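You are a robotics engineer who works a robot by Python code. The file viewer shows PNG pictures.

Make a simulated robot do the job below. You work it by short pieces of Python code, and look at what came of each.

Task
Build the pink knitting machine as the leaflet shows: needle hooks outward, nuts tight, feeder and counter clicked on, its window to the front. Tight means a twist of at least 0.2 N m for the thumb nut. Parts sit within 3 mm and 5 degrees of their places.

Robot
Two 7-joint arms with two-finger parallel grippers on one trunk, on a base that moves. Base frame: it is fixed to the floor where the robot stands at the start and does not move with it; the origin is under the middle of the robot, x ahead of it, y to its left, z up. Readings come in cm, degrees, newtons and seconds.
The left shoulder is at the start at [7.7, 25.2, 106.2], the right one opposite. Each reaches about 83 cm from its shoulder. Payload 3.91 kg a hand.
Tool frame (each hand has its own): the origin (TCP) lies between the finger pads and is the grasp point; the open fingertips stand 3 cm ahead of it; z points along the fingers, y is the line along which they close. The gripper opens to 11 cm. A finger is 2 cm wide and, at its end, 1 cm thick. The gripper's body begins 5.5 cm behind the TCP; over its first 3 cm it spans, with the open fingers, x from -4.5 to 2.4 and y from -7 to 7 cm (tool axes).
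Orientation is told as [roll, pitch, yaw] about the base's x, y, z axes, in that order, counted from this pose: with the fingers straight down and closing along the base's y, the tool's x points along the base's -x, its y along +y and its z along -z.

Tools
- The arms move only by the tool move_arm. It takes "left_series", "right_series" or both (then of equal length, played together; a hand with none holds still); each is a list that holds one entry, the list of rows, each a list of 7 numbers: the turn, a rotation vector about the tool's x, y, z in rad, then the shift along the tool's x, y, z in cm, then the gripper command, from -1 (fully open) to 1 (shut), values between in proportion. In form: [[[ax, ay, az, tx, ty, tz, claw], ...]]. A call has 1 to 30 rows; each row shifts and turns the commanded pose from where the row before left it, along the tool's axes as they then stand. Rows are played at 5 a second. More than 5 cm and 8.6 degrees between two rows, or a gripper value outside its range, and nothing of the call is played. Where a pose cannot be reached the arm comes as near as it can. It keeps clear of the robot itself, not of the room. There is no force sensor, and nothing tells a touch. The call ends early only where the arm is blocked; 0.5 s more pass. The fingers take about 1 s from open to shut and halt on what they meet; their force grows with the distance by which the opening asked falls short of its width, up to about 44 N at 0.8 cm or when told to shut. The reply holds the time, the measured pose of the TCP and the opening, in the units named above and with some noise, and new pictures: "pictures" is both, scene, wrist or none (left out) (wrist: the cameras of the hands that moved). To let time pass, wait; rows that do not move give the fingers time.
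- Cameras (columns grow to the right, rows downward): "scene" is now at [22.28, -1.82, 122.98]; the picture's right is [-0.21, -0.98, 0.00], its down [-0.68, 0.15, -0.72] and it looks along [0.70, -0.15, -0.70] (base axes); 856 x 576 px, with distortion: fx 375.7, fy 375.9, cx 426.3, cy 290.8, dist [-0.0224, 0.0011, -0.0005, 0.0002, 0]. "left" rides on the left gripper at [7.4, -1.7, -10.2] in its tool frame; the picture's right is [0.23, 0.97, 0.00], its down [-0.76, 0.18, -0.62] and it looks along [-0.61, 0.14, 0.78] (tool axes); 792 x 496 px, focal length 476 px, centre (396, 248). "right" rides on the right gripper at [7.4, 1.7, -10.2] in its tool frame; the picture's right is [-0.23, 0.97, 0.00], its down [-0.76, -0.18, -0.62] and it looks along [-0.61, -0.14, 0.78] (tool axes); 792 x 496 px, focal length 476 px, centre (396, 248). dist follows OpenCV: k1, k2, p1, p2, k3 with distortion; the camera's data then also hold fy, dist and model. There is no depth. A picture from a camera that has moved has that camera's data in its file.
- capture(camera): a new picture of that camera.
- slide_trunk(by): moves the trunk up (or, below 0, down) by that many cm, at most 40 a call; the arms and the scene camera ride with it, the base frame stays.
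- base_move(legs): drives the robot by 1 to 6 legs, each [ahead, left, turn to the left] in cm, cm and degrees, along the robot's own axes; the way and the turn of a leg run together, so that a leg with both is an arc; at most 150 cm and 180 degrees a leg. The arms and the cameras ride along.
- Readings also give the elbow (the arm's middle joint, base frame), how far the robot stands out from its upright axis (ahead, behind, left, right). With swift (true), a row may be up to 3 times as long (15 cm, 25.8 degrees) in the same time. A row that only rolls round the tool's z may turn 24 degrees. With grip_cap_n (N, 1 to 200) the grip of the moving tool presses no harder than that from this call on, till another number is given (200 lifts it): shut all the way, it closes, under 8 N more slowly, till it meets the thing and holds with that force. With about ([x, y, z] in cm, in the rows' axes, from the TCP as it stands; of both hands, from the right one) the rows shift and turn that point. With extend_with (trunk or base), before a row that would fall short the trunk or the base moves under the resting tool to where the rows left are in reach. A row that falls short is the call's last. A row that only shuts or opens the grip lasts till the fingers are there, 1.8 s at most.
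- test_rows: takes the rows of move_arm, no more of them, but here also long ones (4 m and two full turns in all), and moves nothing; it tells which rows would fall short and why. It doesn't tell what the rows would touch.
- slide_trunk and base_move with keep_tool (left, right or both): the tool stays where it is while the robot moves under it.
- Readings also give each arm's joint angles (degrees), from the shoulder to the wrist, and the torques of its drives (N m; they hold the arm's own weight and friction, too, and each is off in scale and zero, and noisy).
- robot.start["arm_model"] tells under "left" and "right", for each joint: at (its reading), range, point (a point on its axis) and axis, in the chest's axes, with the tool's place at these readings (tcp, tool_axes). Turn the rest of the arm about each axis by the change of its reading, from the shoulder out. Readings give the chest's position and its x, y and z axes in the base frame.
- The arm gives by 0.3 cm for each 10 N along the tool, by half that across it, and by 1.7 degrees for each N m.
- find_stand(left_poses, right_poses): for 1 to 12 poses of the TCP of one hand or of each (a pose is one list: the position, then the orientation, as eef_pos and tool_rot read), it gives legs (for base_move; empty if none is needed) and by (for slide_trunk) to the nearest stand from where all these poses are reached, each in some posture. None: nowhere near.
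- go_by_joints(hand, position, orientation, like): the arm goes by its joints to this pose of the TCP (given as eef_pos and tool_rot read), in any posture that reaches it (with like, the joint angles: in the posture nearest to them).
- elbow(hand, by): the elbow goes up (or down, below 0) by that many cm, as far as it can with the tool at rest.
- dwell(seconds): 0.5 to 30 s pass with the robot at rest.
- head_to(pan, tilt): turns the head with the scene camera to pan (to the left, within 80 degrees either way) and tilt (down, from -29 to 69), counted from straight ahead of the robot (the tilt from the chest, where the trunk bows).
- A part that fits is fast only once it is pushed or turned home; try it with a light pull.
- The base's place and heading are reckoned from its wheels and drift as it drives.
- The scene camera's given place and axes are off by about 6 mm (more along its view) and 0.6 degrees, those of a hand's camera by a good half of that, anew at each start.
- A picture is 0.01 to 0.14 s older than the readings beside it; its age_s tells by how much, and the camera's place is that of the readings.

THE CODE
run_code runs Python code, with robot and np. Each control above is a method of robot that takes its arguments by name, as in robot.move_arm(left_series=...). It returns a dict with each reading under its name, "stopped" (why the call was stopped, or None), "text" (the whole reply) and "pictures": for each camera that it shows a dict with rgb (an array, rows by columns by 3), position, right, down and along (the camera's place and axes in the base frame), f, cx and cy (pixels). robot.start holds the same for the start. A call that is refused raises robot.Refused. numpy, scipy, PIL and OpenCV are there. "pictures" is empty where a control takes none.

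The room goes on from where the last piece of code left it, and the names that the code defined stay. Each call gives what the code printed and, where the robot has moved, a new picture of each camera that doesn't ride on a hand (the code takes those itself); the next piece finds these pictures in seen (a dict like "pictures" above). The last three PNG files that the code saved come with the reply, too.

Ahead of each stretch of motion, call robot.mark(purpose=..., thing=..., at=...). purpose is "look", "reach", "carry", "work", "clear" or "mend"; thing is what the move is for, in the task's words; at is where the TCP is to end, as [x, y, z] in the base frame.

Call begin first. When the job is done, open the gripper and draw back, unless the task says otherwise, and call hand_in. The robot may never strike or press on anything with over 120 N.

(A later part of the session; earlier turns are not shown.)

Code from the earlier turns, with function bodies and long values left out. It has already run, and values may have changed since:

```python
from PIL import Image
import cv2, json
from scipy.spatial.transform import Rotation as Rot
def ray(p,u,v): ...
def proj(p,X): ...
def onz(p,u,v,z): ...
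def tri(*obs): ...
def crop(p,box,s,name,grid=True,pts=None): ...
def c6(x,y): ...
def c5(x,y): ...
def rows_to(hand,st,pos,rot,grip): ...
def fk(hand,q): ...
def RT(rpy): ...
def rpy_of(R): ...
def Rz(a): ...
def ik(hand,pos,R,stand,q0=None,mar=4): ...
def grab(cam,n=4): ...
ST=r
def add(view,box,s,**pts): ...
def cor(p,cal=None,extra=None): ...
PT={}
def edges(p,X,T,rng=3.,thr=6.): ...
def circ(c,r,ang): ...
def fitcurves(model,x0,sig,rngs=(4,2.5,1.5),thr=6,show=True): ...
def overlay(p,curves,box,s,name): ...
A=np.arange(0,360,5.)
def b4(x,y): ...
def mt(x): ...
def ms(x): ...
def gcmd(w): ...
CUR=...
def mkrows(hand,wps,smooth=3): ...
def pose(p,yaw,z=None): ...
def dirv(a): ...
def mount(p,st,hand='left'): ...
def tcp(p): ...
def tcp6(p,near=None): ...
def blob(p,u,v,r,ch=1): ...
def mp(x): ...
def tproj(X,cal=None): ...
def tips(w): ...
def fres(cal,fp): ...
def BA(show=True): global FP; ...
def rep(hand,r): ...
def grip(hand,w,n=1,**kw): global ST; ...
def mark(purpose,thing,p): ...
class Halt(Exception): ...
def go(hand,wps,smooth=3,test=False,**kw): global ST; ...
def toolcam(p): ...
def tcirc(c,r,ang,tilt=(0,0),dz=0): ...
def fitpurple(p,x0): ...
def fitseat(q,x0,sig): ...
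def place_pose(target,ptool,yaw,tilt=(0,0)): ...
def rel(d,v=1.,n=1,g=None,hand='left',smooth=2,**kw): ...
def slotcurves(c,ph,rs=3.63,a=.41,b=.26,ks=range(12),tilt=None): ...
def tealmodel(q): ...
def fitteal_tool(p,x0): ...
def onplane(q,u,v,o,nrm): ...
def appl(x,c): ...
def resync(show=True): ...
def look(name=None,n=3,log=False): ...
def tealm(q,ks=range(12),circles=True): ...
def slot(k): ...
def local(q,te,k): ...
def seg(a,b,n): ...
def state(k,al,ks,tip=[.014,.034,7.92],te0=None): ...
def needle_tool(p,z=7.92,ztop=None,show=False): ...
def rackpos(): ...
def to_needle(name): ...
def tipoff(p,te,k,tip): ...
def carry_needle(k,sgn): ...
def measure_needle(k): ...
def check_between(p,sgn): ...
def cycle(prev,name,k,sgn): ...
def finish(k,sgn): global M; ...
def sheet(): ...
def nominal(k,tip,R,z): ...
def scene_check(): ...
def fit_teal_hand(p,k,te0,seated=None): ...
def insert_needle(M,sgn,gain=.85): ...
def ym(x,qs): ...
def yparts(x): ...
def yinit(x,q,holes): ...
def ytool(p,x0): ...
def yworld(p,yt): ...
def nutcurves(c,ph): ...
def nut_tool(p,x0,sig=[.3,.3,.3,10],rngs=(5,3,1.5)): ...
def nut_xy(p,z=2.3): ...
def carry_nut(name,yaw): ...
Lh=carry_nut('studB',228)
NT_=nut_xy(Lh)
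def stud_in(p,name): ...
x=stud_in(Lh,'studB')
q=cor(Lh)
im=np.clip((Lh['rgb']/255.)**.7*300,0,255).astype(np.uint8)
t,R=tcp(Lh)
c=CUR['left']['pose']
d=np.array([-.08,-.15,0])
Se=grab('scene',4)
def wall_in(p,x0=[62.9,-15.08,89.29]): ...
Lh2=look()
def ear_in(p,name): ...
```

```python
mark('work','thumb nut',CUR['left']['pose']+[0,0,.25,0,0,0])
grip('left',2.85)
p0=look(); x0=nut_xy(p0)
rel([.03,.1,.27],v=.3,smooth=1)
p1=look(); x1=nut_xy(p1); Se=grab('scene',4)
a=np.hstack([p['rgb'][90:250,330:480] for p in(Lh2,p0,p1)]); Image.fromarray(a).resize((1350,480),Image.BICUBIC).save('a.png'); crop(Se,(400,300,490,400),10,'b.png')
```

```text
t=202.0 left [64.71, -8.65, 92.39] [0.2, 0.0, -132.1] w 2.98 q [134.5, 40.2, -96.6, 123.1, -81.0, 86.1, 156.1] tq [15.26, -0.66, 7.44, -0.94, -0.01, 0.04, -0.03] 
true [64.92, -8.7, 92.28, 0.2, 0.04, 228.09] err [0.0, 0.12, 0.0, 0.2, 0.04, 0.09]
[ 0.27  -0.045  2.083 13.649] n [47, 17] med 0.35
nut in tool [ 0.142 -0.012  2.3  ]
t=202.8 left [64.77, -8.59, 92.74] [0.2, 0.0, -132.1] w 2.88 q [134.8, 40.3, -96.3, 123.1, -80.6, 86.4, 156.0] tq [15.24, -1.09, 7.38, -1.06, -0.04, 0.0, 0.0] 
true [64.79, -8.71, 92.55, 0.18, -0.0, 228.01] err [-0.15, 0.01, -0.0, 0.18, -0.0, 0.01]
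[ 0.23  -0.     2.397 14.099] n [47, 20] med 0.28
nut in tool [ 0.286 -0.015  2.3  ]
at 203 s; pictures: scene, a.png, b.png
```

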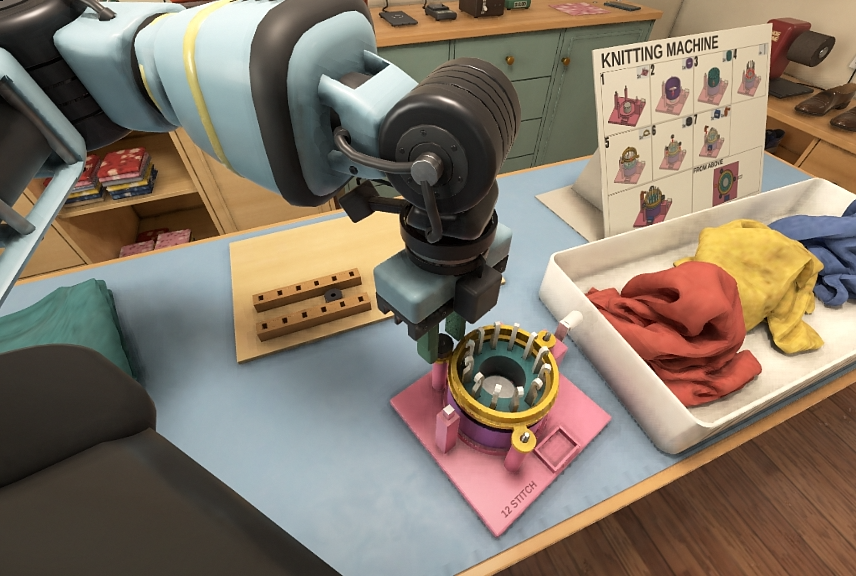

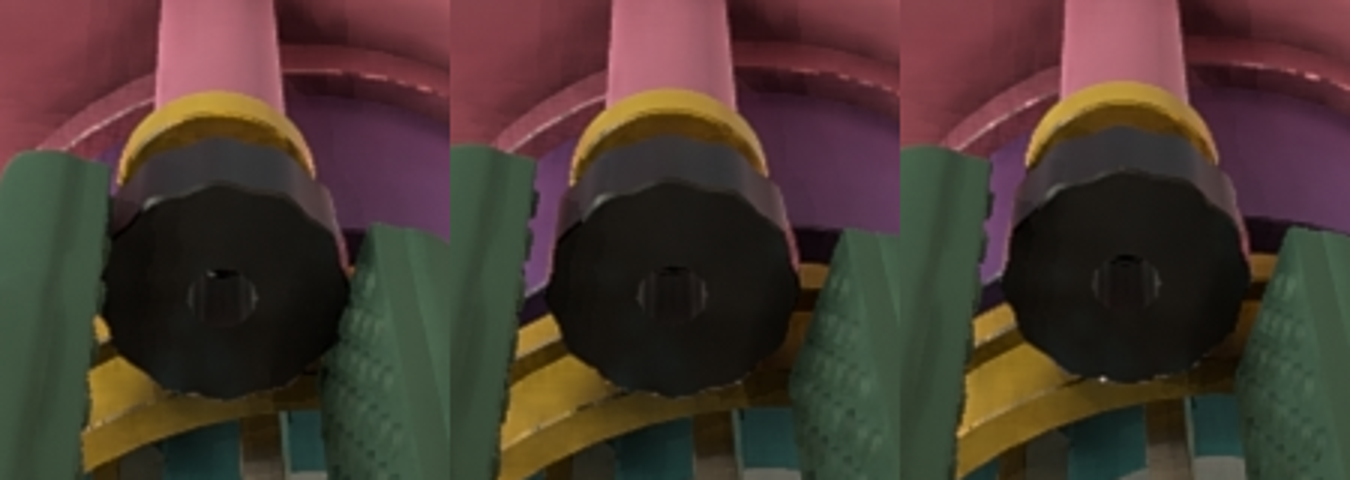

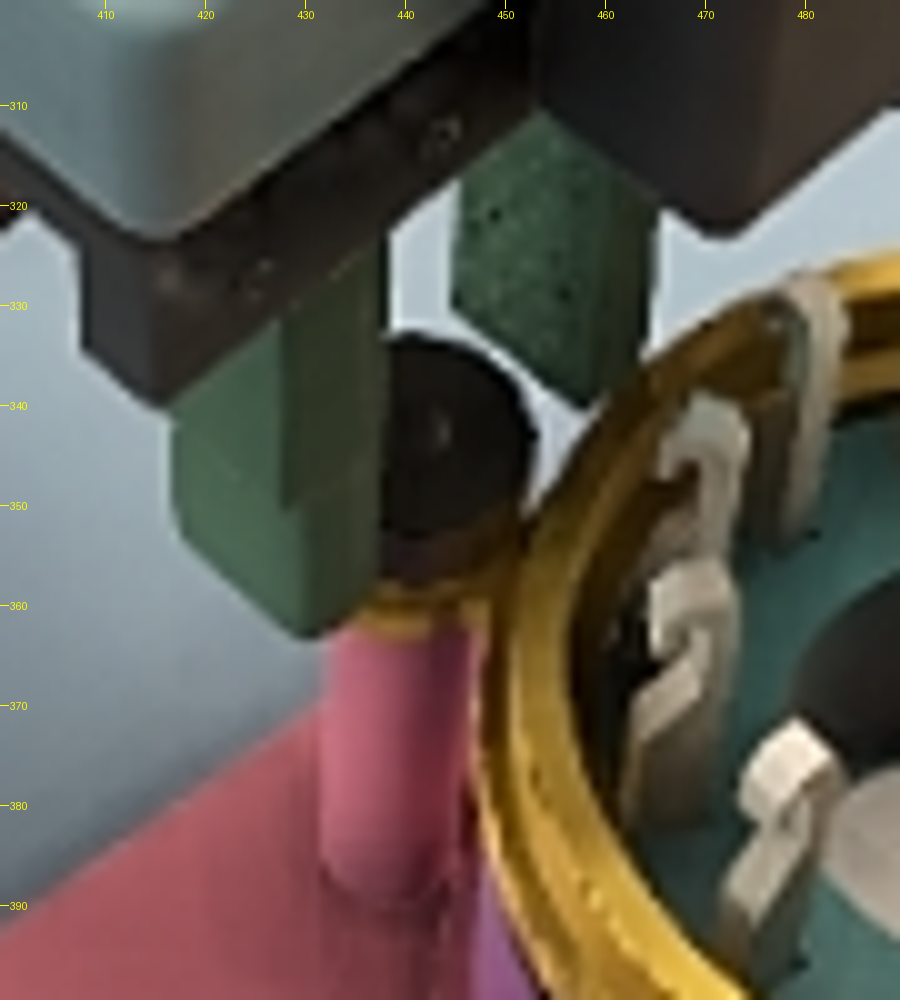

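```python
def twist(angle,dz,step=18,cx=0.,g=None,ease=True):
    """clockwise from above by angle (deg, negative = back), sinking dz, about the point cx on tool x"""
    global ST
    n=int(np.ceil(abs(angle)/step)); w=np.ones(n)
    if ease and n>3: w=np.r_[.5,np.ones(n-1),.5]
    w=w/w.sum(); rows=[]; c=CUR['left']['pose'].copy(); gg=CUR['left']['g'] if g is None else g
    R=RT(c[3:]); t=c[:3].copy(); piv=t+R@[cx,0,0]; R0_=R.copy(); t0=t.copy(); s=0
    for wi in w:
        s+=wi; W=Rz(-angle*s); Rn=W@R0_; tn=piv+W@(t0-piv)+[0,0,-dz*s]
        rows.append([float(v) for v in(*Rot.from_matrix(R.T@Rn).as_rotvec(),*(R.T@(tn-t)),gg)]); R,t=Rn,tn
    r=robot.move_arm(left_series=[rows],swift=bool(abs(angle)*w.max()>8.5)); ST=r; rep('left',r)
    e=rpy_of(R); e[2]=c[5]-angle+(e[2]-(c[5]-angle)+180)%360-180
    CUR['left']=dict(pose=np.r_[t,e],g=gg)
    if r['stopped']:
        CUR['left']['pose']=tcp6(grab('left',1),near=r['left_joint angles'][6]+70); raise Halt(r['stopped'])
    return r
c=CUR['left']['pose']; print(c)
go('left',[(np.r_[c[:3]+RT(c[3:])@[.11,0,0],0,0,c[5]],None,1)],smooth=1)
grip('left',0,grip_cap_n=20)
p2=look(); nut_xy(p2,2.58)
twist(165,.07,step=15)
p3=look(); nut_xy(p3,2.58); Se=grab('scene',4)
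a=np.hstack([p['rgb'][60:300,300:520] for p in(p2,p3)]); Image.fromarray(a).resize((1320,720),Image.BICUBIC).save('a.png'); crop(Se,(400,300,490,400),10,'b.png')
```

```text
[ 64.94429299  -8.72032555  92.55         0.           0.
 228.        ]
t=203.4 left [65.03, -8.52, 92.64] [0.2, 0.0, -132.1] w 2.88 q [134.8, 40.5, -96.3, 123.0, -80.6, 86.5, 155.7] tq [15.19, -0.2, 7.52, -0.62, -0.06, 0.05, -0.05] 
t=204.2 left [65.02, -8.52, 92.63] [0.2, 0.0, -132.1] w 2.5 q [134.8, 40.5, -96.3, 123.0, -80.6, 86.5, 155.7] tq [15.48, -0.48, 7.52, -0.88, -0.02, 0.02, -0.04] 
true [65.03, -8.59, 92.55, 0.16, 0.07, 228.03] err [0.01, 0.05, -0.0, 0.16, 0.07, 0.03]
[ 0.057 -0.049  2.416 13.911] n [48, 19] med 0.31
nut in tool [-0.04  -0.025  2.58 ]
t=207.0 left [64.79, -8.61, 92.61] [0.1, 0.4, 62.9] w 2.5 q [129.4, 40.8, -89.6, 122.9, -82.1, 90.8, -8.9] tq [14.52, 1.4, 6.69, -0.73, -0.38, 0.66, -0.07] 
true [64.99, -8.84, 92.44, 0.17, 0.56, 62.78] err [-0.03, -0.21, -0.04, 0.17, 0.56, -0.22]
[ 0.096 -0.064  2.358 13.901] n [43, 23] med 0.26
nut in tool [-0.035 -0.032  2.58 ]
at 207 s; pictures: scene, a.png, b.png
```

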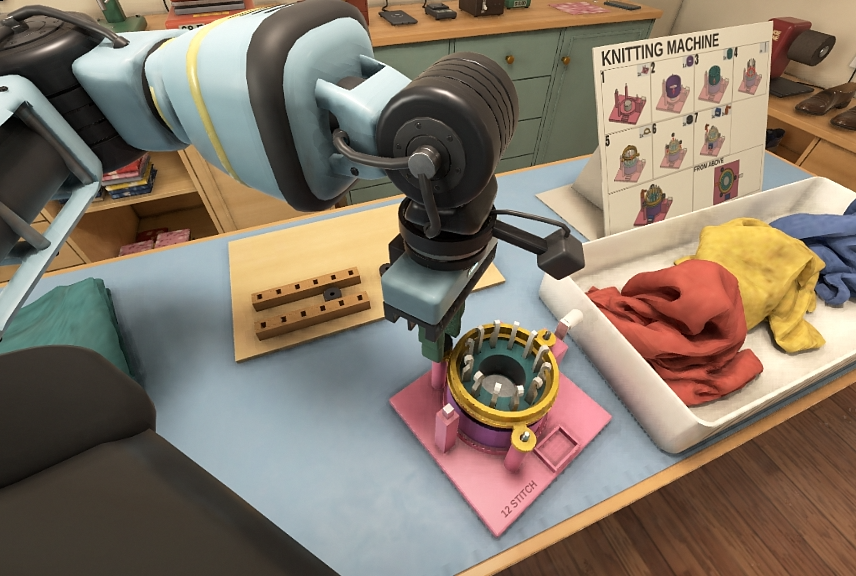

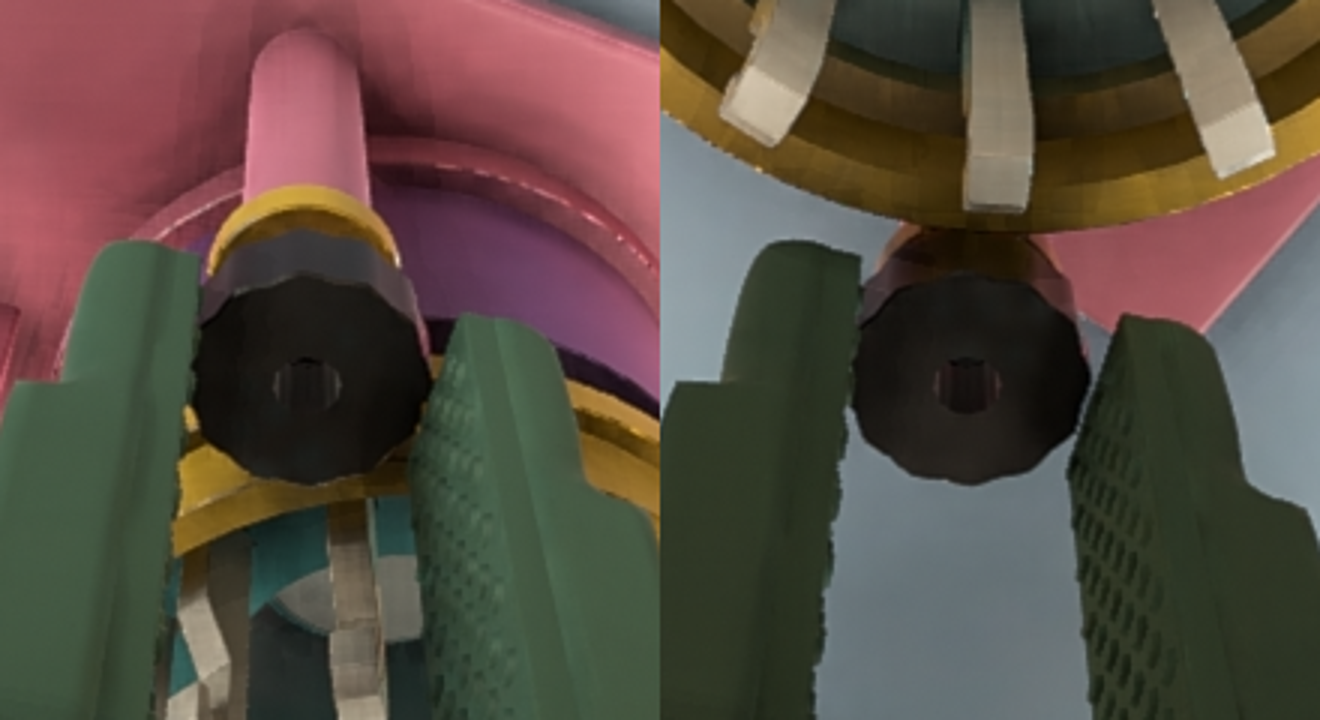

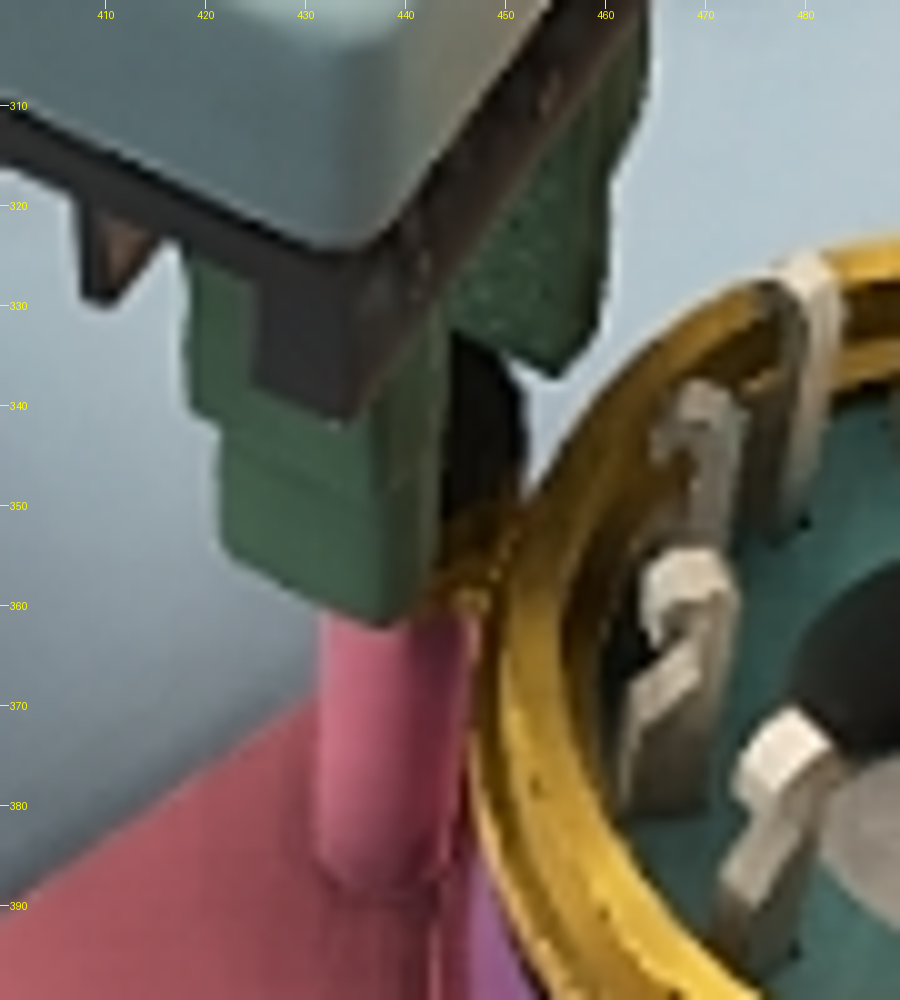

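```python
c=CUR['left']['pose']; CUR['left']['pose']=c
go('left',[(c+[-.03,-.1,0,0,0,0],None,1)],smooth=1) if False else None
def twist(angle,dz,step=18,cx=0.,g=None,ease=True,shift=(0,0)):
    """clockwise from above by angle (deg, negative = back), sinking dz, about the point cx on tool x"""
    global ST
    n=int(np.ceil(abs(angle)/step)); w=np.ones(n)
    if ease and n>3: w=np.r_[.5,np.ones(n-1),.5]
    w=w/w.sum(); rows=[]; c=CUR['left']['pose'].copy(); gg=CUR['left']['g'] if g is None else g
    R=RT(c[3:]); t=c[:3].copy(); piv=t+R@[cx,0,0]; R0_=R.copy(); t0=t.copy(); s=0
    for wi in w:
        s+=wi; W=Rz(-angle*s); Rn=W@R0_; tn=piv+W@(t0-piv)+[0,0,-dz*s]+np.r_[shift,0]*min(1,s*4)
        rows.append([float(v) for v in(*Rot.from_matrix(R.T@Rn).as_rotvec(),*(R.T@(tn-t)),gg)]); R,t=Rn,tn
    r=robot.move_arm(left_series=[rows],swift=bool(abs(angle)*w.max()>8.5)); ST=r; rep('left',r)
    e=rpy_of(R); e[2]=c[5]-angle+(e[2]-(c[5]-angle)+180)%360-180
    CUR['left']=dict(pose=np.r_[t,e],g=gg)
    if r['stopped']:
        CUR['left']['pose']=tcp6(grab('left',1),near=r['left_joint angles'][6]+70); raise Halt(r['stopped'])
    return r
q=cor(p3); print(fitcurves(lambda x:[(q,*circ(x,5.271,np.arange(40,112,1.5))),(q,*circ(x,4.793,np.arange(40,112,1.5)))],[62.9,-15.15,89.29],[.3,.3,.3],rngs=(5,2,1.5),thr=3))
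twist(153,.06,step=15,shift=(-.02,-.1))
p4=look(); nut_xy(p4,2.58); Se=grab('scene',4)
a=np.hstack([p['rgb'][60:300,300:520] for p in(p2,p4)]); Image.fromarray(a).resize((1320,720),Image.BICUBIC).save('a.png'); crop(Se,(400,300,490,400),10,'b.png')
```

```text
[ 62.917 -15.17   89.258] n [48, 32] med 0.17
[ 62.91733583 -15.169752    89.25761744]
t=209.7 left [64.91, -8.58, 92.57] [0.1, 0.4, -90.3] w 2.5 q [123.2, 40.2, -84.2, 122.7, -85.0, 95.5, -161.5] tq [14.67, -0.87, 7.74, -0.48, -0.49, -1.01, -0.06] 
true [64.97, -8.62, 92.41, -0.07, 0.47, -90.18] err [-0.03, 0.12, -0.01, -0.07, 0.47, -0.18]
[ 1.0000e-03 -1.0000e-02  2.5140e+00  1.2902e+01] n [46, 18] med 0.37
nut in tool [-0.039 -0.     2.58 ]
at 210 s; pictures: scene, a.png, b.png
```

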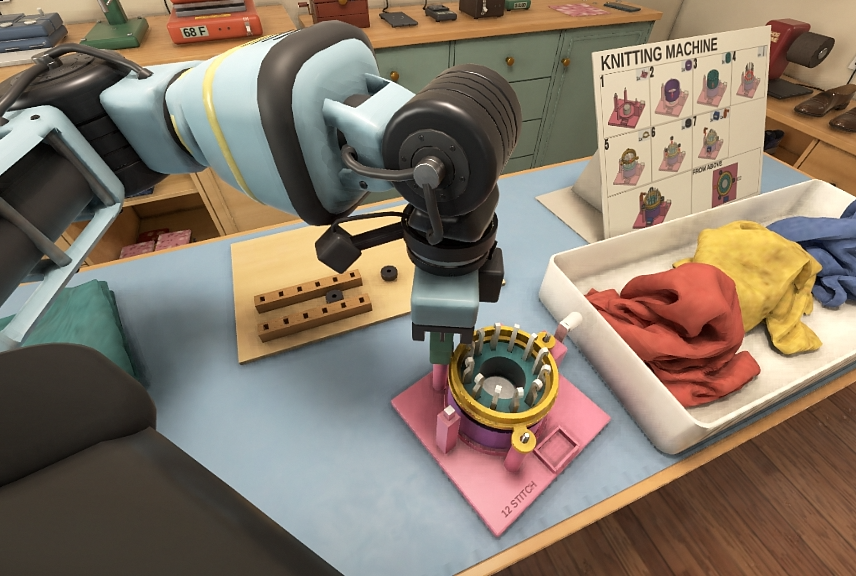

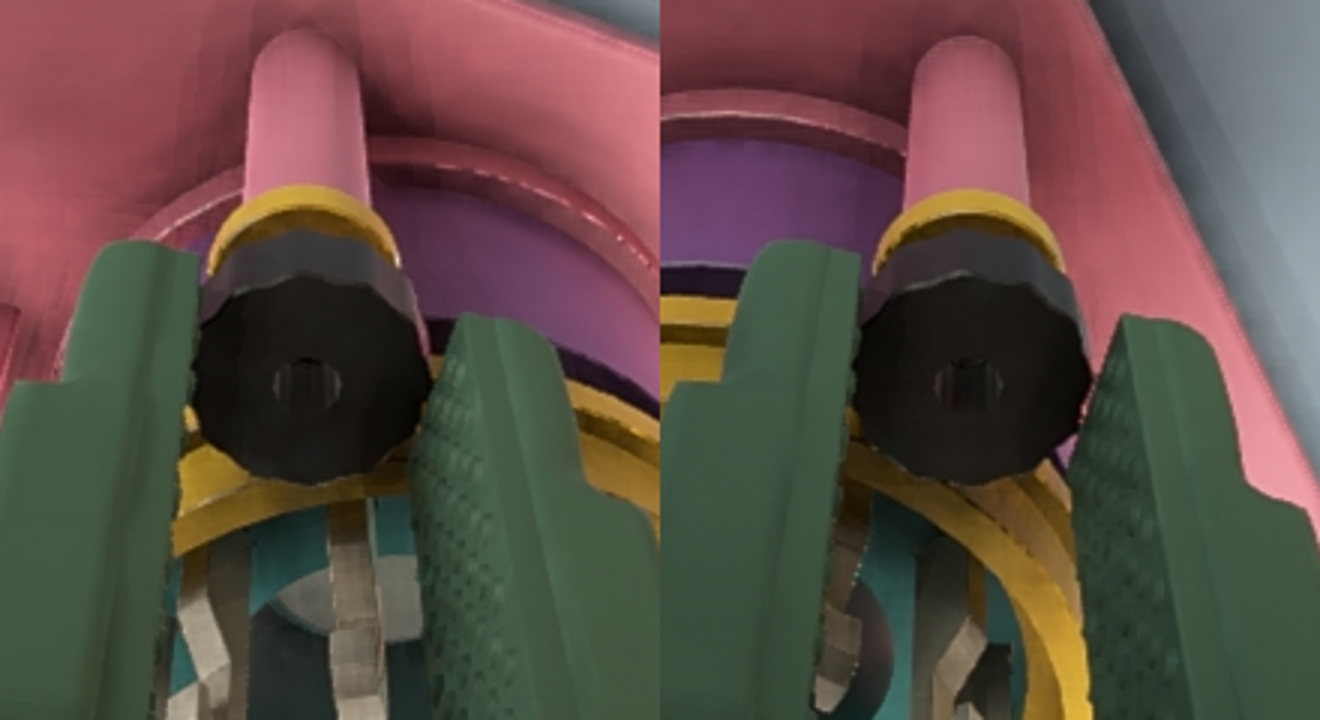

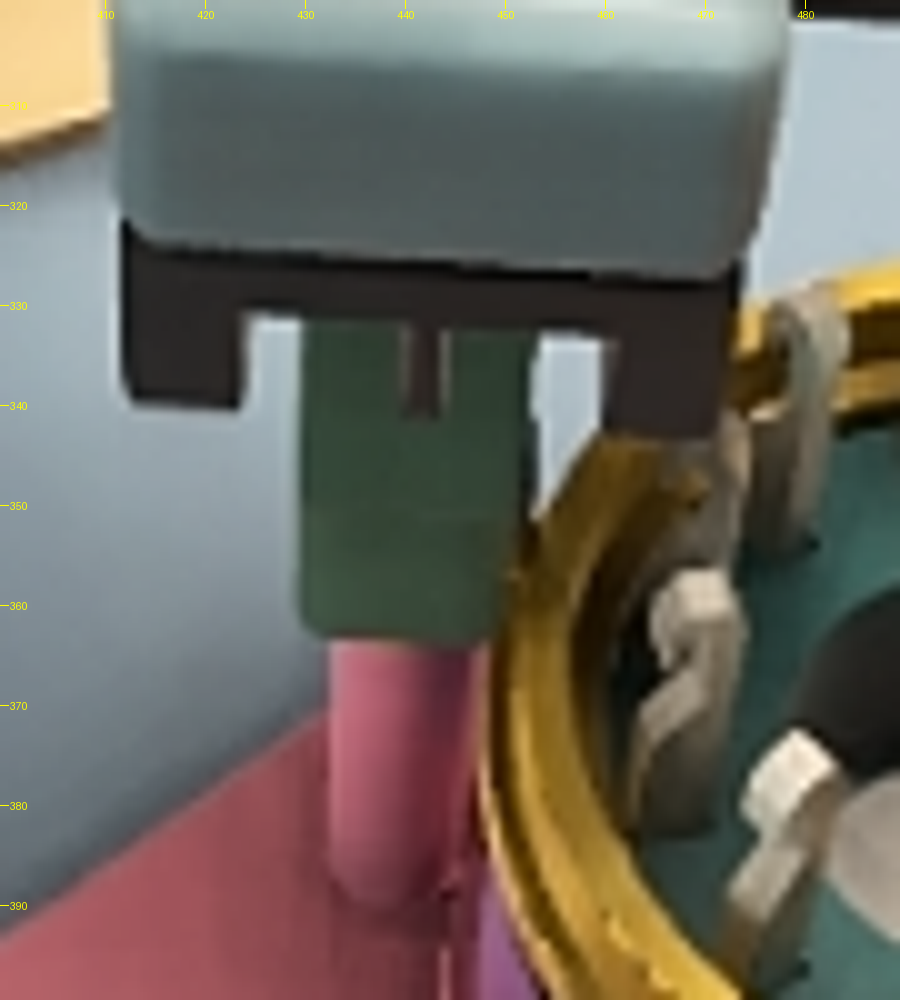

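```python
MC=np.array([62.92,-15.12,0])
def play(seq,swift=True,**kw):
    """seq: list of (pose6,g) absolute, one row each"""
    global ST
    a=CUR['left']['pose']; rows=[]
    for b,g in seq:
        Ra,Rb=RT(a[3:6]),RT(b[3:6]); rows.append([float(v) for v in(*Rot.from_matrix(Ra.T@Rb).as_rotvec(),*(Ra.T@(b[:3]-a[:3])),g)]); a=b
    r=robot.move_arm(left_series=[rows],swift=swift,**kw); ST=r; rep('left',r)
    CUR['left']=dict(pose=np.array(a,float),g=float(seq[-1][1]))
    if r['stopped']:
        CUR['left']['pose']=tcp6(grab('left',1),near=r['left_joint angles'][6]+70); raise Halt(r['stopped'])
    return r
def windback(S_,yaw,z,w=2.95,lift=.55,out=.4,step=22):
    c=CUR['left']['pose']; o=(S_-MC)*[1,1,0]; o/=np.linalg.norm(o); g=gcmd(w); zt=max(c[2],z)+lift
    n=int(np.ceil(abs(yaw-c[5])/step)); ws=np.r_[.5,np.ones(n-1),.5]; ys=c[5]+(yaw-c[5])*np.cumsum(ws)/ws.sum()
    seq=[(pose(S_,c[5],zt),g)]
    for i,y in enumerate(ys): seq.append((pose(S_+o*out*(1 if i<len(ys)-1 else 0),y,zt),g))
    seq+=[(pose(S_,yaw,(zt+z)/2),g),(pose(S_,yaw,z),g)]
    return play(seq)
def stroke(S_,yaw,z,step=18):
    c=CUR['left']['pose']; n=int(np.ceil(abs(yaw-c[5])/step)); ws=np.r_[.5,np.ones(n-1),.5]; s=np.cumsum(ws)/ws.sum()
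    return play([(pose(S_,c[5]+(yaw-c[5])*k,c[2]+(z-c[2])*k),1.) for k in s])
def nut_free(p,S_):
    """nut top height from its hole's ray and the stud axis as seen in the same picture"""
    x,pts=nut_tool(p,[0,0,2.55,15],[.3,.2,.3,12],rngs=(6,3,1.5)); return x,pts
SB=np.array([64.98,-8.68,0])
grip('left',2.95)
windback(SB,234,92.42)
p5=look(); x,pts=nut_free(p5,SB); nut_xy(p5,2.58)
a=np.hstack([p['rgb'][60:300,300:520] for p in(p1,p5)]); Image.fromarray(a).resize((1320,720),Image.BICUBIC).save('a.png')
```

```text
t=210.3 left [65.03, -8.59, 92.46] [0.1, 0.0, -89.8] w 2.96 q [123.0, 40.2, -84.1, 122.7, -85.3, 95.1, -161.1] tq [15.3, 0.37, 7.73, 0.13, -0.08, -0.07, 0.02] 
t=214.4 left [64.94, -8.62, 92.45] [0.1, -0.2, -126.0] w 2.96 q [137.0, 40.3, -98.4, 123.0, -79.7, 84.8, 161.5] tq [15.08, -0.68, 7.45, -0.74, -0.1, -0.06, -0.07] 
true [65.05, -8.68, 92.31, 0.13, -0.14, 234.04] err [0.07, 0.0, -0.11, 0.13, -0.14, 0.04]
[ 0.184 -0.081  2.315  6.41 ] n [45, 15] med 0.24
[ 0.184 -0.081  2.314  6.453] n [46, 15] med 0.25
nut in tool [ 0.028 -0.043  2.58 ]
at 214 s; pictures: scene, a.png
```

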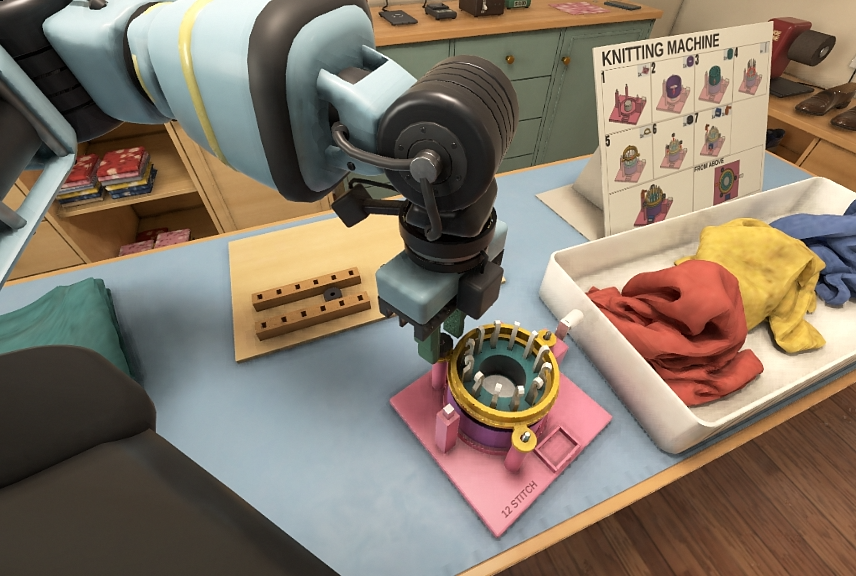

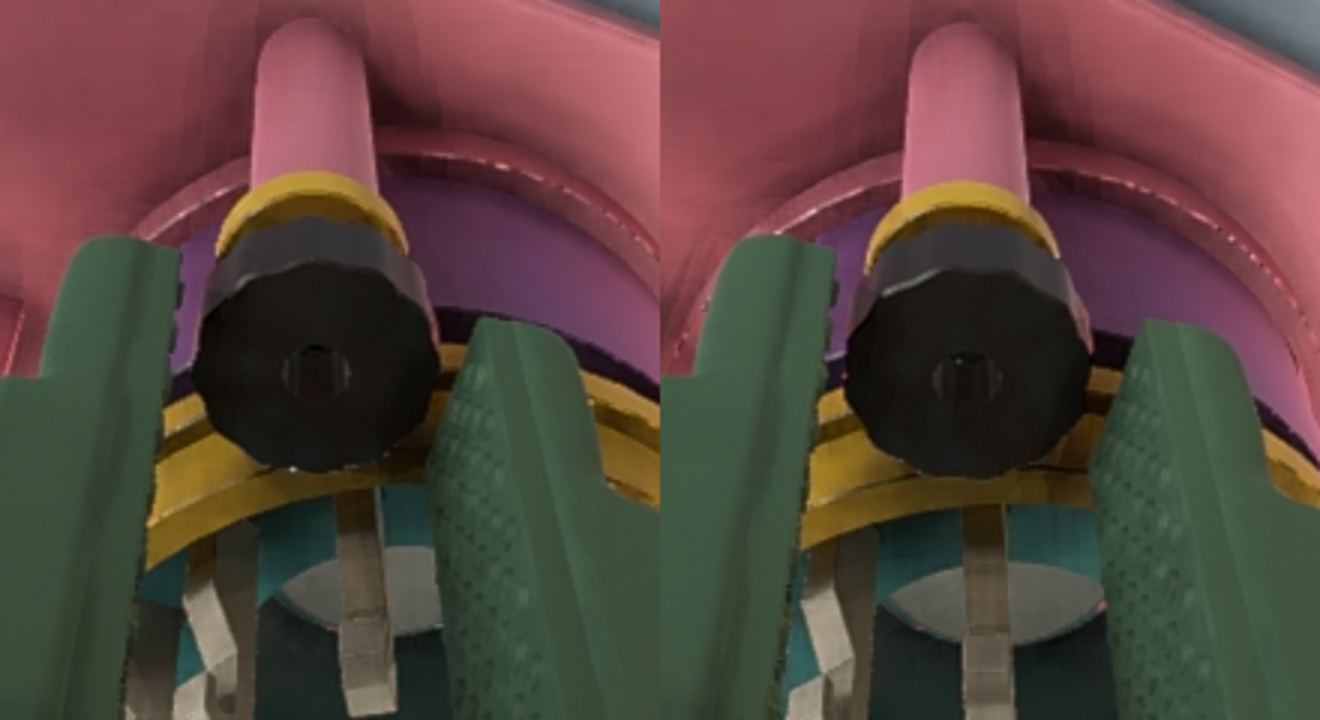

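```python
def ring_in(p,name,show=True,nutz=None):
    q=cor(p); s=PT[name]; ph=np.degrees(np.arctan2(*(s-MC)[1::-1])); ya=tcp6(p)[5]+180; t,R=tcp(p)
    mask=np.zeros((496,792),np.uint8)
    cv2.fillPoly(mask,[np.int32([[322,134],[368,138],[372,150],[440,150],[452,158],[490,163],[502,220],[520,228],[545,365],[792,405],[792,496],[0,496],[0,285],[270,305],[295,180],[312,180]])],1)
    cv2.fillPoly(mask,[np.int32([[368,226],[432,226],[440,340],[352,330]])],0)
    for j in range(12):
        a=12+30*j; o=np.r_[MC[:2],87.45]+3.7*dirv(a)
        B=np.array([o+sx*.55*dirv(a)+sy*.4*dirv(a+90)+[0,0,z] for sx in(-1,1) for sy in(-1,1) for z in(1.8,4.2)])
        cv2.fillConvexPoly(mask,cv2.convexHull(np.int32(proj(q,B))),1)
    def raw(x):
        e=x[:3]+6.8*dirv(x[3])
        return [circ(x[:3]+[0,0,1.189],5.271,np.arange(0,360,1.5)),circ(x[:3]+[0,0,1.189],4.793,np.arange(0,360,1.5)),circ(e-[0,0,.5],1.07,ya+np.arange(-55,56,5.))]
    x=np.r_[MC[:2],88.1,ph]
    for rg in((6,3),(2,1.5)):
        keep=[]
        for X,T in raw(x):
            uv=np.int32(proj(q,X)); ok=(uv[:,0]>5)&(uv[:,0]<786)&(uv[:,1]>5)&(uv[:,1]<490); ok[ok]=mask[uv[ok,1],uv[ok,0]]==0; keep.append(ok)
        m=lambda x:[(q,X[ok],T[ok]) for (X,T),ok in zip(raw(x),keep) if ok.any()]
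        x=fitcurves(m,x,[.3,.3,.3,1.],rngs=rg,thr=4,show=False)
    e=x[:3]+6.8*dirv(x[3]); n_,_=nut_tool(p,[0,0,2.55,15],[.3,.2,.3,12],rngs=(6,3,1.5)); uv=proj(toolcam(p),n_[:3])[0]
    o,d=ray(q,*uv); k=((e-o)[:2]@d[:2])/(d[:2]@d[:2]); top=o+d*k
    print('tips above wall',round(t[2]-2.89-x[2]-1.189,3),'nut top above flange',round(top[2]-x[2],3),'ear in tool',(R.T@(e-t)).round(2),'ring',x.round(2))
    return dict(x=x,clear=t[2]-2.89-x[2]-1.189,nut=top[2]-x[2],ear=R.T@(e-t),pts=np.vstack([proj(q,a[1]) for a in m(x)]),ph=n_[3])
for p in(Lh2,p1,p2,p4,p5): o=ring_in(p,'studB')
crop(p5,(200,80,640,340),3,'a.png',pts=o['pts'])
```

```text
[ 0.218 -0.029  2.109 12.974] n [45, 18] med 0.38
tips above wall -0.056 nut top above flange 1.929 ear in tool [ 0.22 -0.07  4.02] ring [ 62.96 -14.94  88.23  72.  ]
[ 2.2900e-01 -1.0000e-03  2.3980e+00  1.4123e+01] n [46, 20] med 0.31
tips above wall 0.29 nut top above flange 1.925 ear in tool [ 0.2  -0.01  4.37] ring [ 62.83 -15.03  88.18  71.99]
[ 0.057 -0.049  2.417 13.911] n [48, 19] med 0.31
tips above wall 0.284 nut top above flange 1.905 ear in tool [ 0.03 -0.05  4.36] ring [ 62.91 -15.    88.18  71.94]
[ 0.018 -0.018  2.487 13.15 ] n [47, 20] med 0.33
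tips above wall 0.3 nut top above flange 1.545 ear in tool [-0.15  0.23  4.38] ring [ 62.89 -15.14  88.03  70.24]
[ 0.184 -0.081  2.315  6.41 ] n [45, 15] med 0.24
tips above wall 0.978 nut top above flange 1.606 ear in tool [-0.47  0.11  5.06] ring [ 62.83 -15.63  87.26  72.65]
at 214 s; pictures: a.png
```

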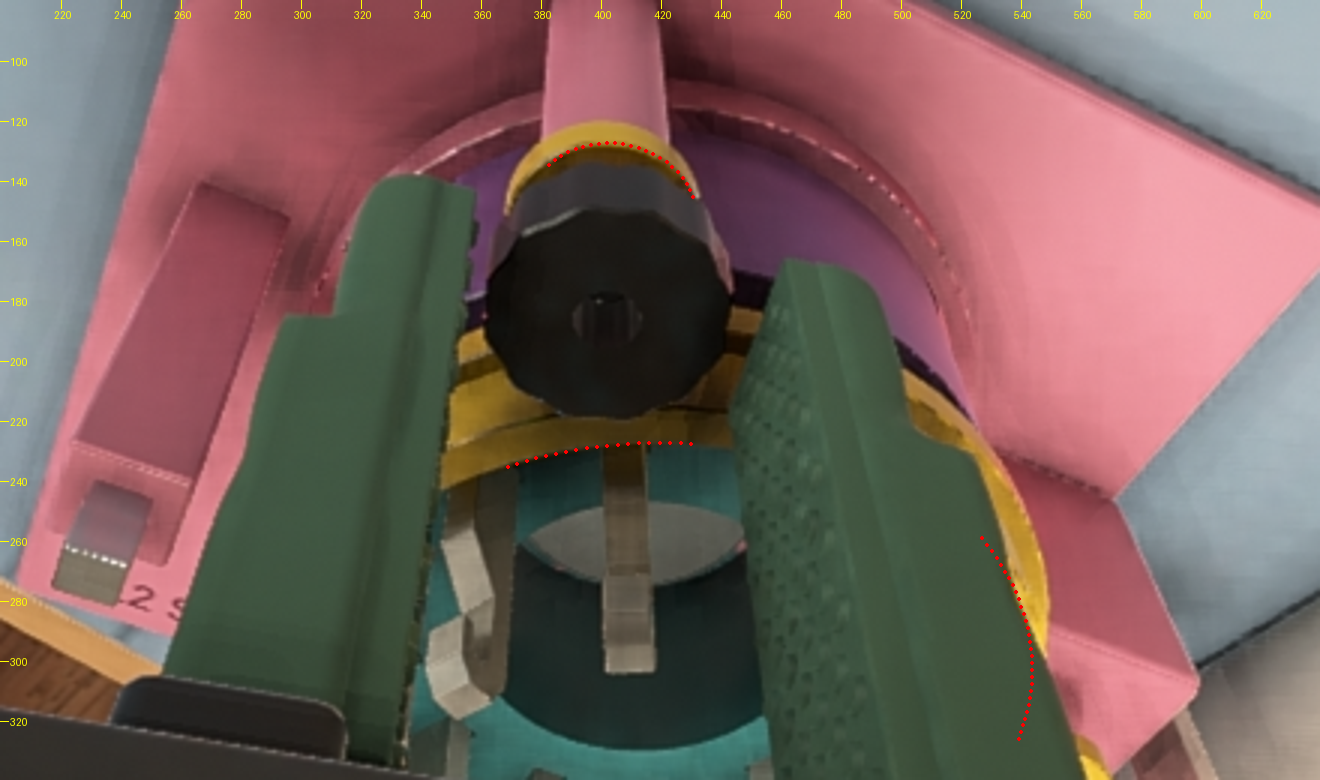

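```python
def ring_in(p,name,show=True):
    q=cor(p); s=PT[name]; ph=np.degrees(np.arctan2(*(s-MC)[1::-1])); ya=tcp6(p)[5]+180; t,R=tcp(p)
    mask=np.zeros((496,792),np.uint8)
    cv2.fillPoly(mask,[np.int32([[318,132],[368,138],[372,146],[440,146],[452,158],[492,161],[508,218],[528,226],[568,365],[792,405],[792,496],[0,496],[0,285],[252,305],[288,180],[308,180]])],1)
    cv2.fillPoly(mask,[np.int32([[368,224],[432,224],[440,340],[352,330]])],0)
    for j in range(12):
        a=12+30*j; o=np.r_[MC[:2],87.45]+3.7*dirv(a)
        B=np.array([o+sx*.55*dirv(a)+sy*.4*dirv(a+90)+[0,0,z] for sx in(-1,1) for sy in(-1,1) for z in(1.8,4.2)])
        cv2.fillConvexPoly(mask,cv2.convexHull(np.int32(proj(q,B))),1)
    def raw(x):
        e=x[:3]+6.8*dirv(x[3])
        return [circ(x[:3]+[0,0,1.189],5.271,np.arange(0,360,1.5)),circ(x[:3]+[0,0,1.189],4.793,np.arange(0,360,1.5)),circ(e-[0,0,.5],1.07,ya+np.arange(-55,56,5.)),circ(e,1.07,ya+np.arange(-45,46,5.))]
    best=None
    for dx in(-.15,0,.15):
        x=np.r_[MC[:2]+dx*dirv(ya)[:2],88.13,ph]
        for rg in((3,2),(1.5,)):
            keep=[]
            for X,T in raw(x):
                uv=np.int32(proj(q,X)); ok=(uv[:,0]>5)&(uv[:,0]<786)&(uv[:,1]>5)&(uv[:,1]<490); ok[ok]=mask[uv[ok,1],uv[ok,0]]==0; keep.append(ok)
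            m=lambda x:[(q,X[ok],T[ok]) for (X,T),ok in zip(raw(x),keep) if ok.any()]
            x=fitcurves(m,x,[.2,.2,.1,.7],rngs=rg,thr=4,show=False)
        sc=0
        for _,X,T in m(x):
            e_,nn,ok=edges(q,X,T,1.5,4); sc+=(ok&(np.linalg.norm(e_-proj(q,X),axis=1)<.5)).sum()
        if best is None or sc>best[0]: best=(sc,x,np.vstack([proj(q,a[1]) for a in m(x)]))
    sc,x,pts=best
    e=x[:3]+6.8*dirv(x[3]); qq=toolcam(p)
    mm=lambda y:[(qq,*nutcurves(y[:3],y[3])),(qq,*circ(y[:3],.325,np.arange(0,360,15.)))]
    n_=fitcurves(mm,[0,0,2.5,15],[.3,.2,.3,12],rngs=(6,3,1.5),thr=2.5,show=False); uv=proj(qq,n_[:3])[0]
    o,d=ray(q,*uv); k=((e-o)[:2]@d[:2])/(d[:2]@d[:2]); top=o+d*k
    print('tips above wall',round(t[2]-2.89-x[2]-1.189,3),'nut top above flange',round(top[2]-x[2],3),'ear in tool',(R.T@(e-t)).round(2),'ring',x.round(2),'score',sc,len(pts),'phase',round(n_[3]%30,1))
    return dict(x=x,clear=t[2]-2.89-x[2]-1.189,nut=top[2]-x[2],ear=R.T@(e-t),pts=pts,ph=n_[3])
for p in(Lh2,p1,p2,p4,p5): o=ring_in(p,'studB')
crop(p5,(200,80,640,340),3,'a.png',pts=o['pts'])
```

```text
tips above wall 0.01 nut top above flange 1.908 ear in tool [ 0.17 -0.04  4.09] ring [ 62.96 -15.    88.17  72.07] score 82 132 phase 12.6
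tips above wall 0.287 nut top above flange 1.907 ear in tool [ 0.19 -0.    4.37] ring [ 62.82 -15.04  88.18  71.97] score 86 122 phase 14.1
tips above wall 0.276 nut top above flange 1.89 ear in tool [ 0.03 -0.05  4.35] ring [ 62.91 -15.01  88.19  71.94] score 88 122 phase 13.9
tips above wall 0.298 nut top above flange 1.808 ear in tool [-0.05 -0.05  4.38] ring [ 62.89 -15.13  88.03  72.74] score 159 221 phase 12.4
tips above wall 0.062 nut top above flange 1.784 ear in tool [ 0.16 -0.1   4.14] ring [ 63.01 -14.99  88.17  72.49] score 44 69 phase 6.4
at 214 s; pictures: a.png
```

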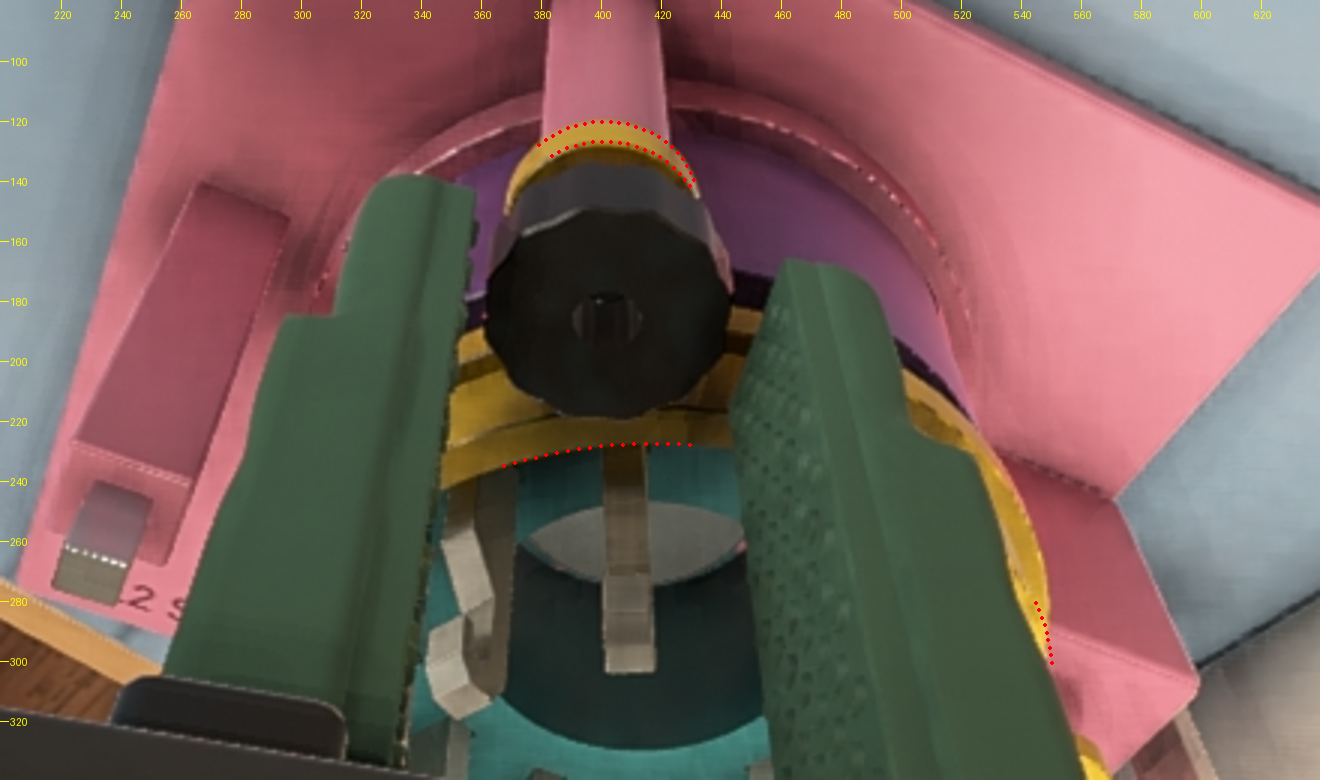

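```python
SB=np.array([64.99,-8.66,0])
play([(pose(SB,234,92.52),gcmd(2.95)),(pose(SB,234,92.52),1.),(pose(SB,234,92.52),1.),(pose(SB,234,92.52),1.)],swift=False,grip_cap_n=12)
p6=look(); o=ring_in(p6,'studB')
stroke(SB,-91,92.41)
p7=look(); o=ring_in(p7,'studB')
a=np.hstack([p['rgb'][60:300,300:520] for p in(p6,p7)]); Image.fromarray(a).resize((1320,720),Image.BICUBIC).save('a.png')
```

```text
t=215.5 left [64.91, -8.61, 92.44] [0.0, -0.2, -126.1] w 2.52 q [136.9, 40.3, -98.4, 123.0, -79.6, 84.8, 161.3] tq [15.52, 0.39, 7.58, -1.83, -0.48, 0.19, -0.05] 
true [65.06, -8.65, 92.24, 0.24, -0.35, 233.9] err [0.07, 0.01, -0.28, 0.24, -0.35, -0.1]
tips above wall 0.059 nut top above flange 1.774 ear in tool [ 0.16 -0.07  4.14] ring [ 62.99 -14.98  88.1   72.03] score 50 68 phase 6.6
t=219.9 left [65.02, -8.53, 92.41] [0.1, -0.2, -91.1] w 2.52 q [123.5, 40.5, -85.3, 123.0, -85.5, 94.1, -162.4] tq [15.26, 0.07, 7.79, -0.02, -0.08, 0.13, -0.05] 
true [64.89, -8.63, 92.18, 0.06, -0.15, -91.07] err [-0.1, 0.03, -0.23, 0.06, -0.15, -0.07]
tips above wall 0.097 nut top above flange 1.681 ear in tool [ 0.08 -0.01  4.18] ring [ 62.81 -15.03  88.    72.14] score 155 214 phase 4.7
at 220 s; pictures: scene, a.png
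```

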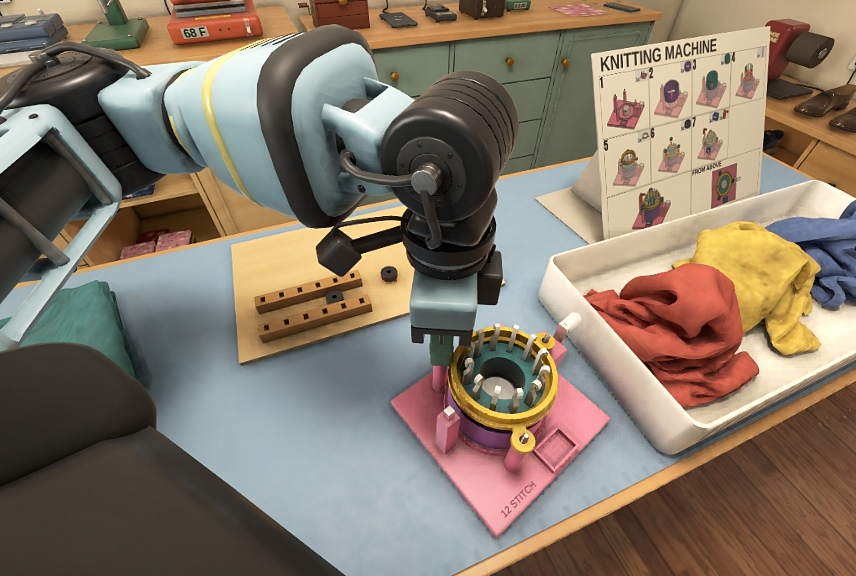

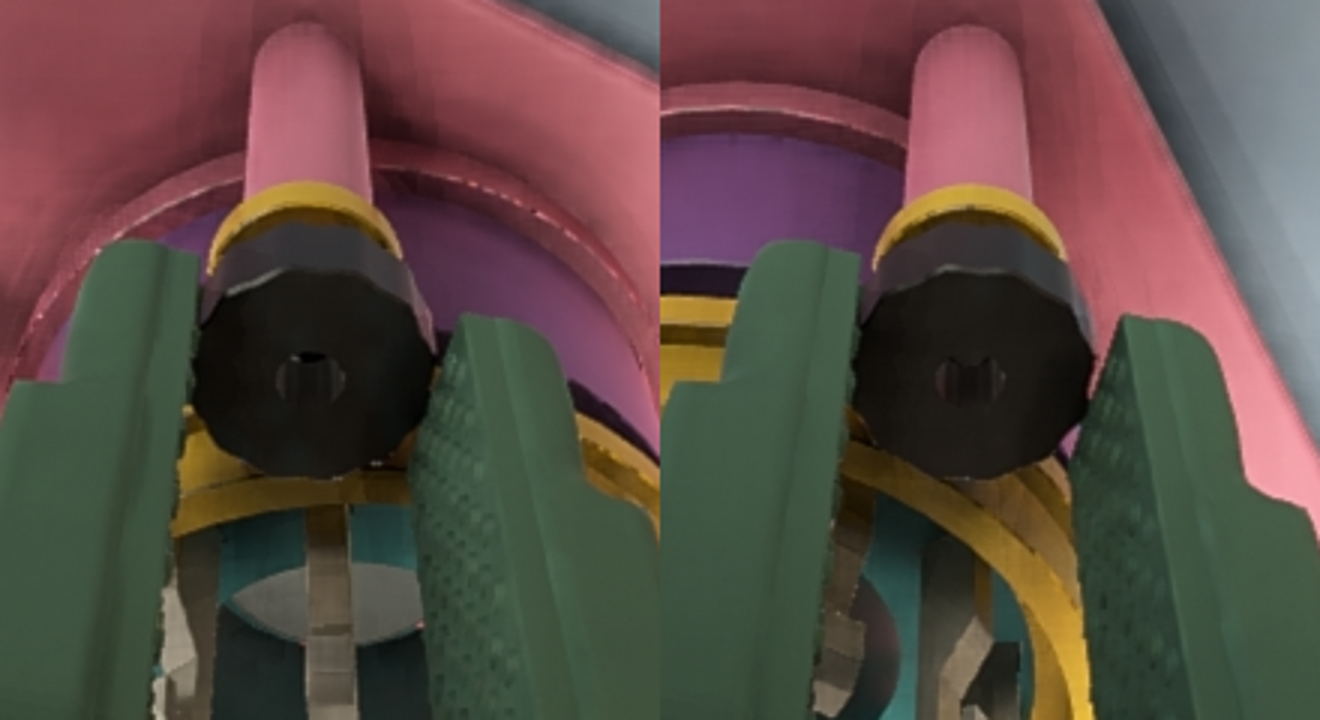

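```python
def wind_press(S_,yaw,zup,zpress,w=1.2,step=22):
    c=CUR['left']['pose']; g0=CUR['left']['g']; g=gcmd(w)
    n=int(np.ceil(abs(yaw-c[5])/step)); ws=np.r_[.5,np.ones(n-1),.5]; ys=c[5]+(yaw-c[5])*np.cumsum(ws)/ws.sum()
    seq=[(pose(S_,c[5],(c[2]+zup)/2),g0),(pose(S_,c[5],zup),g0)]
    if abs(g-g0)>.01: seq+=[(pose(S_,c[5],zup),g0),(pose(S_,c[5],zup),g)]
    seq+=[(pose(S_,y,zup),g) for y in ys]
    seq+=[(pose(S_,yaw,zup+(zpress-zup)*k),g) for k in(.4,.7,1)]
    return play(seq)
def stroke(S_,yaw,z,step=18):
    c=CUR['left']['pose']; n=int(np.ceil(abs(yaw-c[5])/step)); ws=np.r_[.5,np.ones(n-1),.5]; s=np.cumsum(ws)/ws.sum()
    return play([(pose(S_,c[5]+(yaw-c[5])*k,c[2]+(z-c[2])*k),CUR['left']['g']) for k in s])
grip('left',2.95)
wind_press(SB,234,93.3,92.35)
p8=look()
stroke(SB,189,92.33,step=15)
p9=look()
a=np.hstack([np.clip((p['rgb'][90:260,320:490]/255.)**.6*255,0,255).astype(np.uint8) for p in(p8,p9)]); Image.fromarray(a).resize((1360,680),Image.BICUBIC).save('a.png')
```

```text
t=220.4 left [65.03, -8.53, 92.41] [0.0, -0.2, -91.1] w 2.91 q [123.4, 40.5, -85.3, 123.0, -85.5, 94.1, -162.4] tq [15.6, -0.21, 7.48, -0.03, -0.03, 0.01, 0.02] 
t=227.8 left [64.96, -8.65, 92.85] [0.1, -0.2, -126.1] w 1.21 q [133.4, 40.3, -96.7, 122.6, -81.5, 85.9, 161.4] tq [11.38, -1.43, 3.96, 0.35, 0.11, 0.08, 0.03] 
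true [65.12, -8.69, 92.56, 0.09, -0.18, 234.0] err [0.13, -0.03, 0.21, 0.09, -0.18, 0.0]
t=229.0 left [64.91, -8.64, 92.84] [0.0, 0.0, -170.9] w 1.2 q [132.7, 40.3, -95.1, 122.7, -81.5, 87.3, 117.0] tq [9.58, -1.67, 3.44, 0.0, -0.12, -0.47, -0.05] 
true [64.88, -8.71, 92.59, -0.0, 0.12, 189.12] err [-0.11, -0.05, 0.26, -0.0, 0.12, 0.12]
at 229 s; pictures: scene, a.png
```

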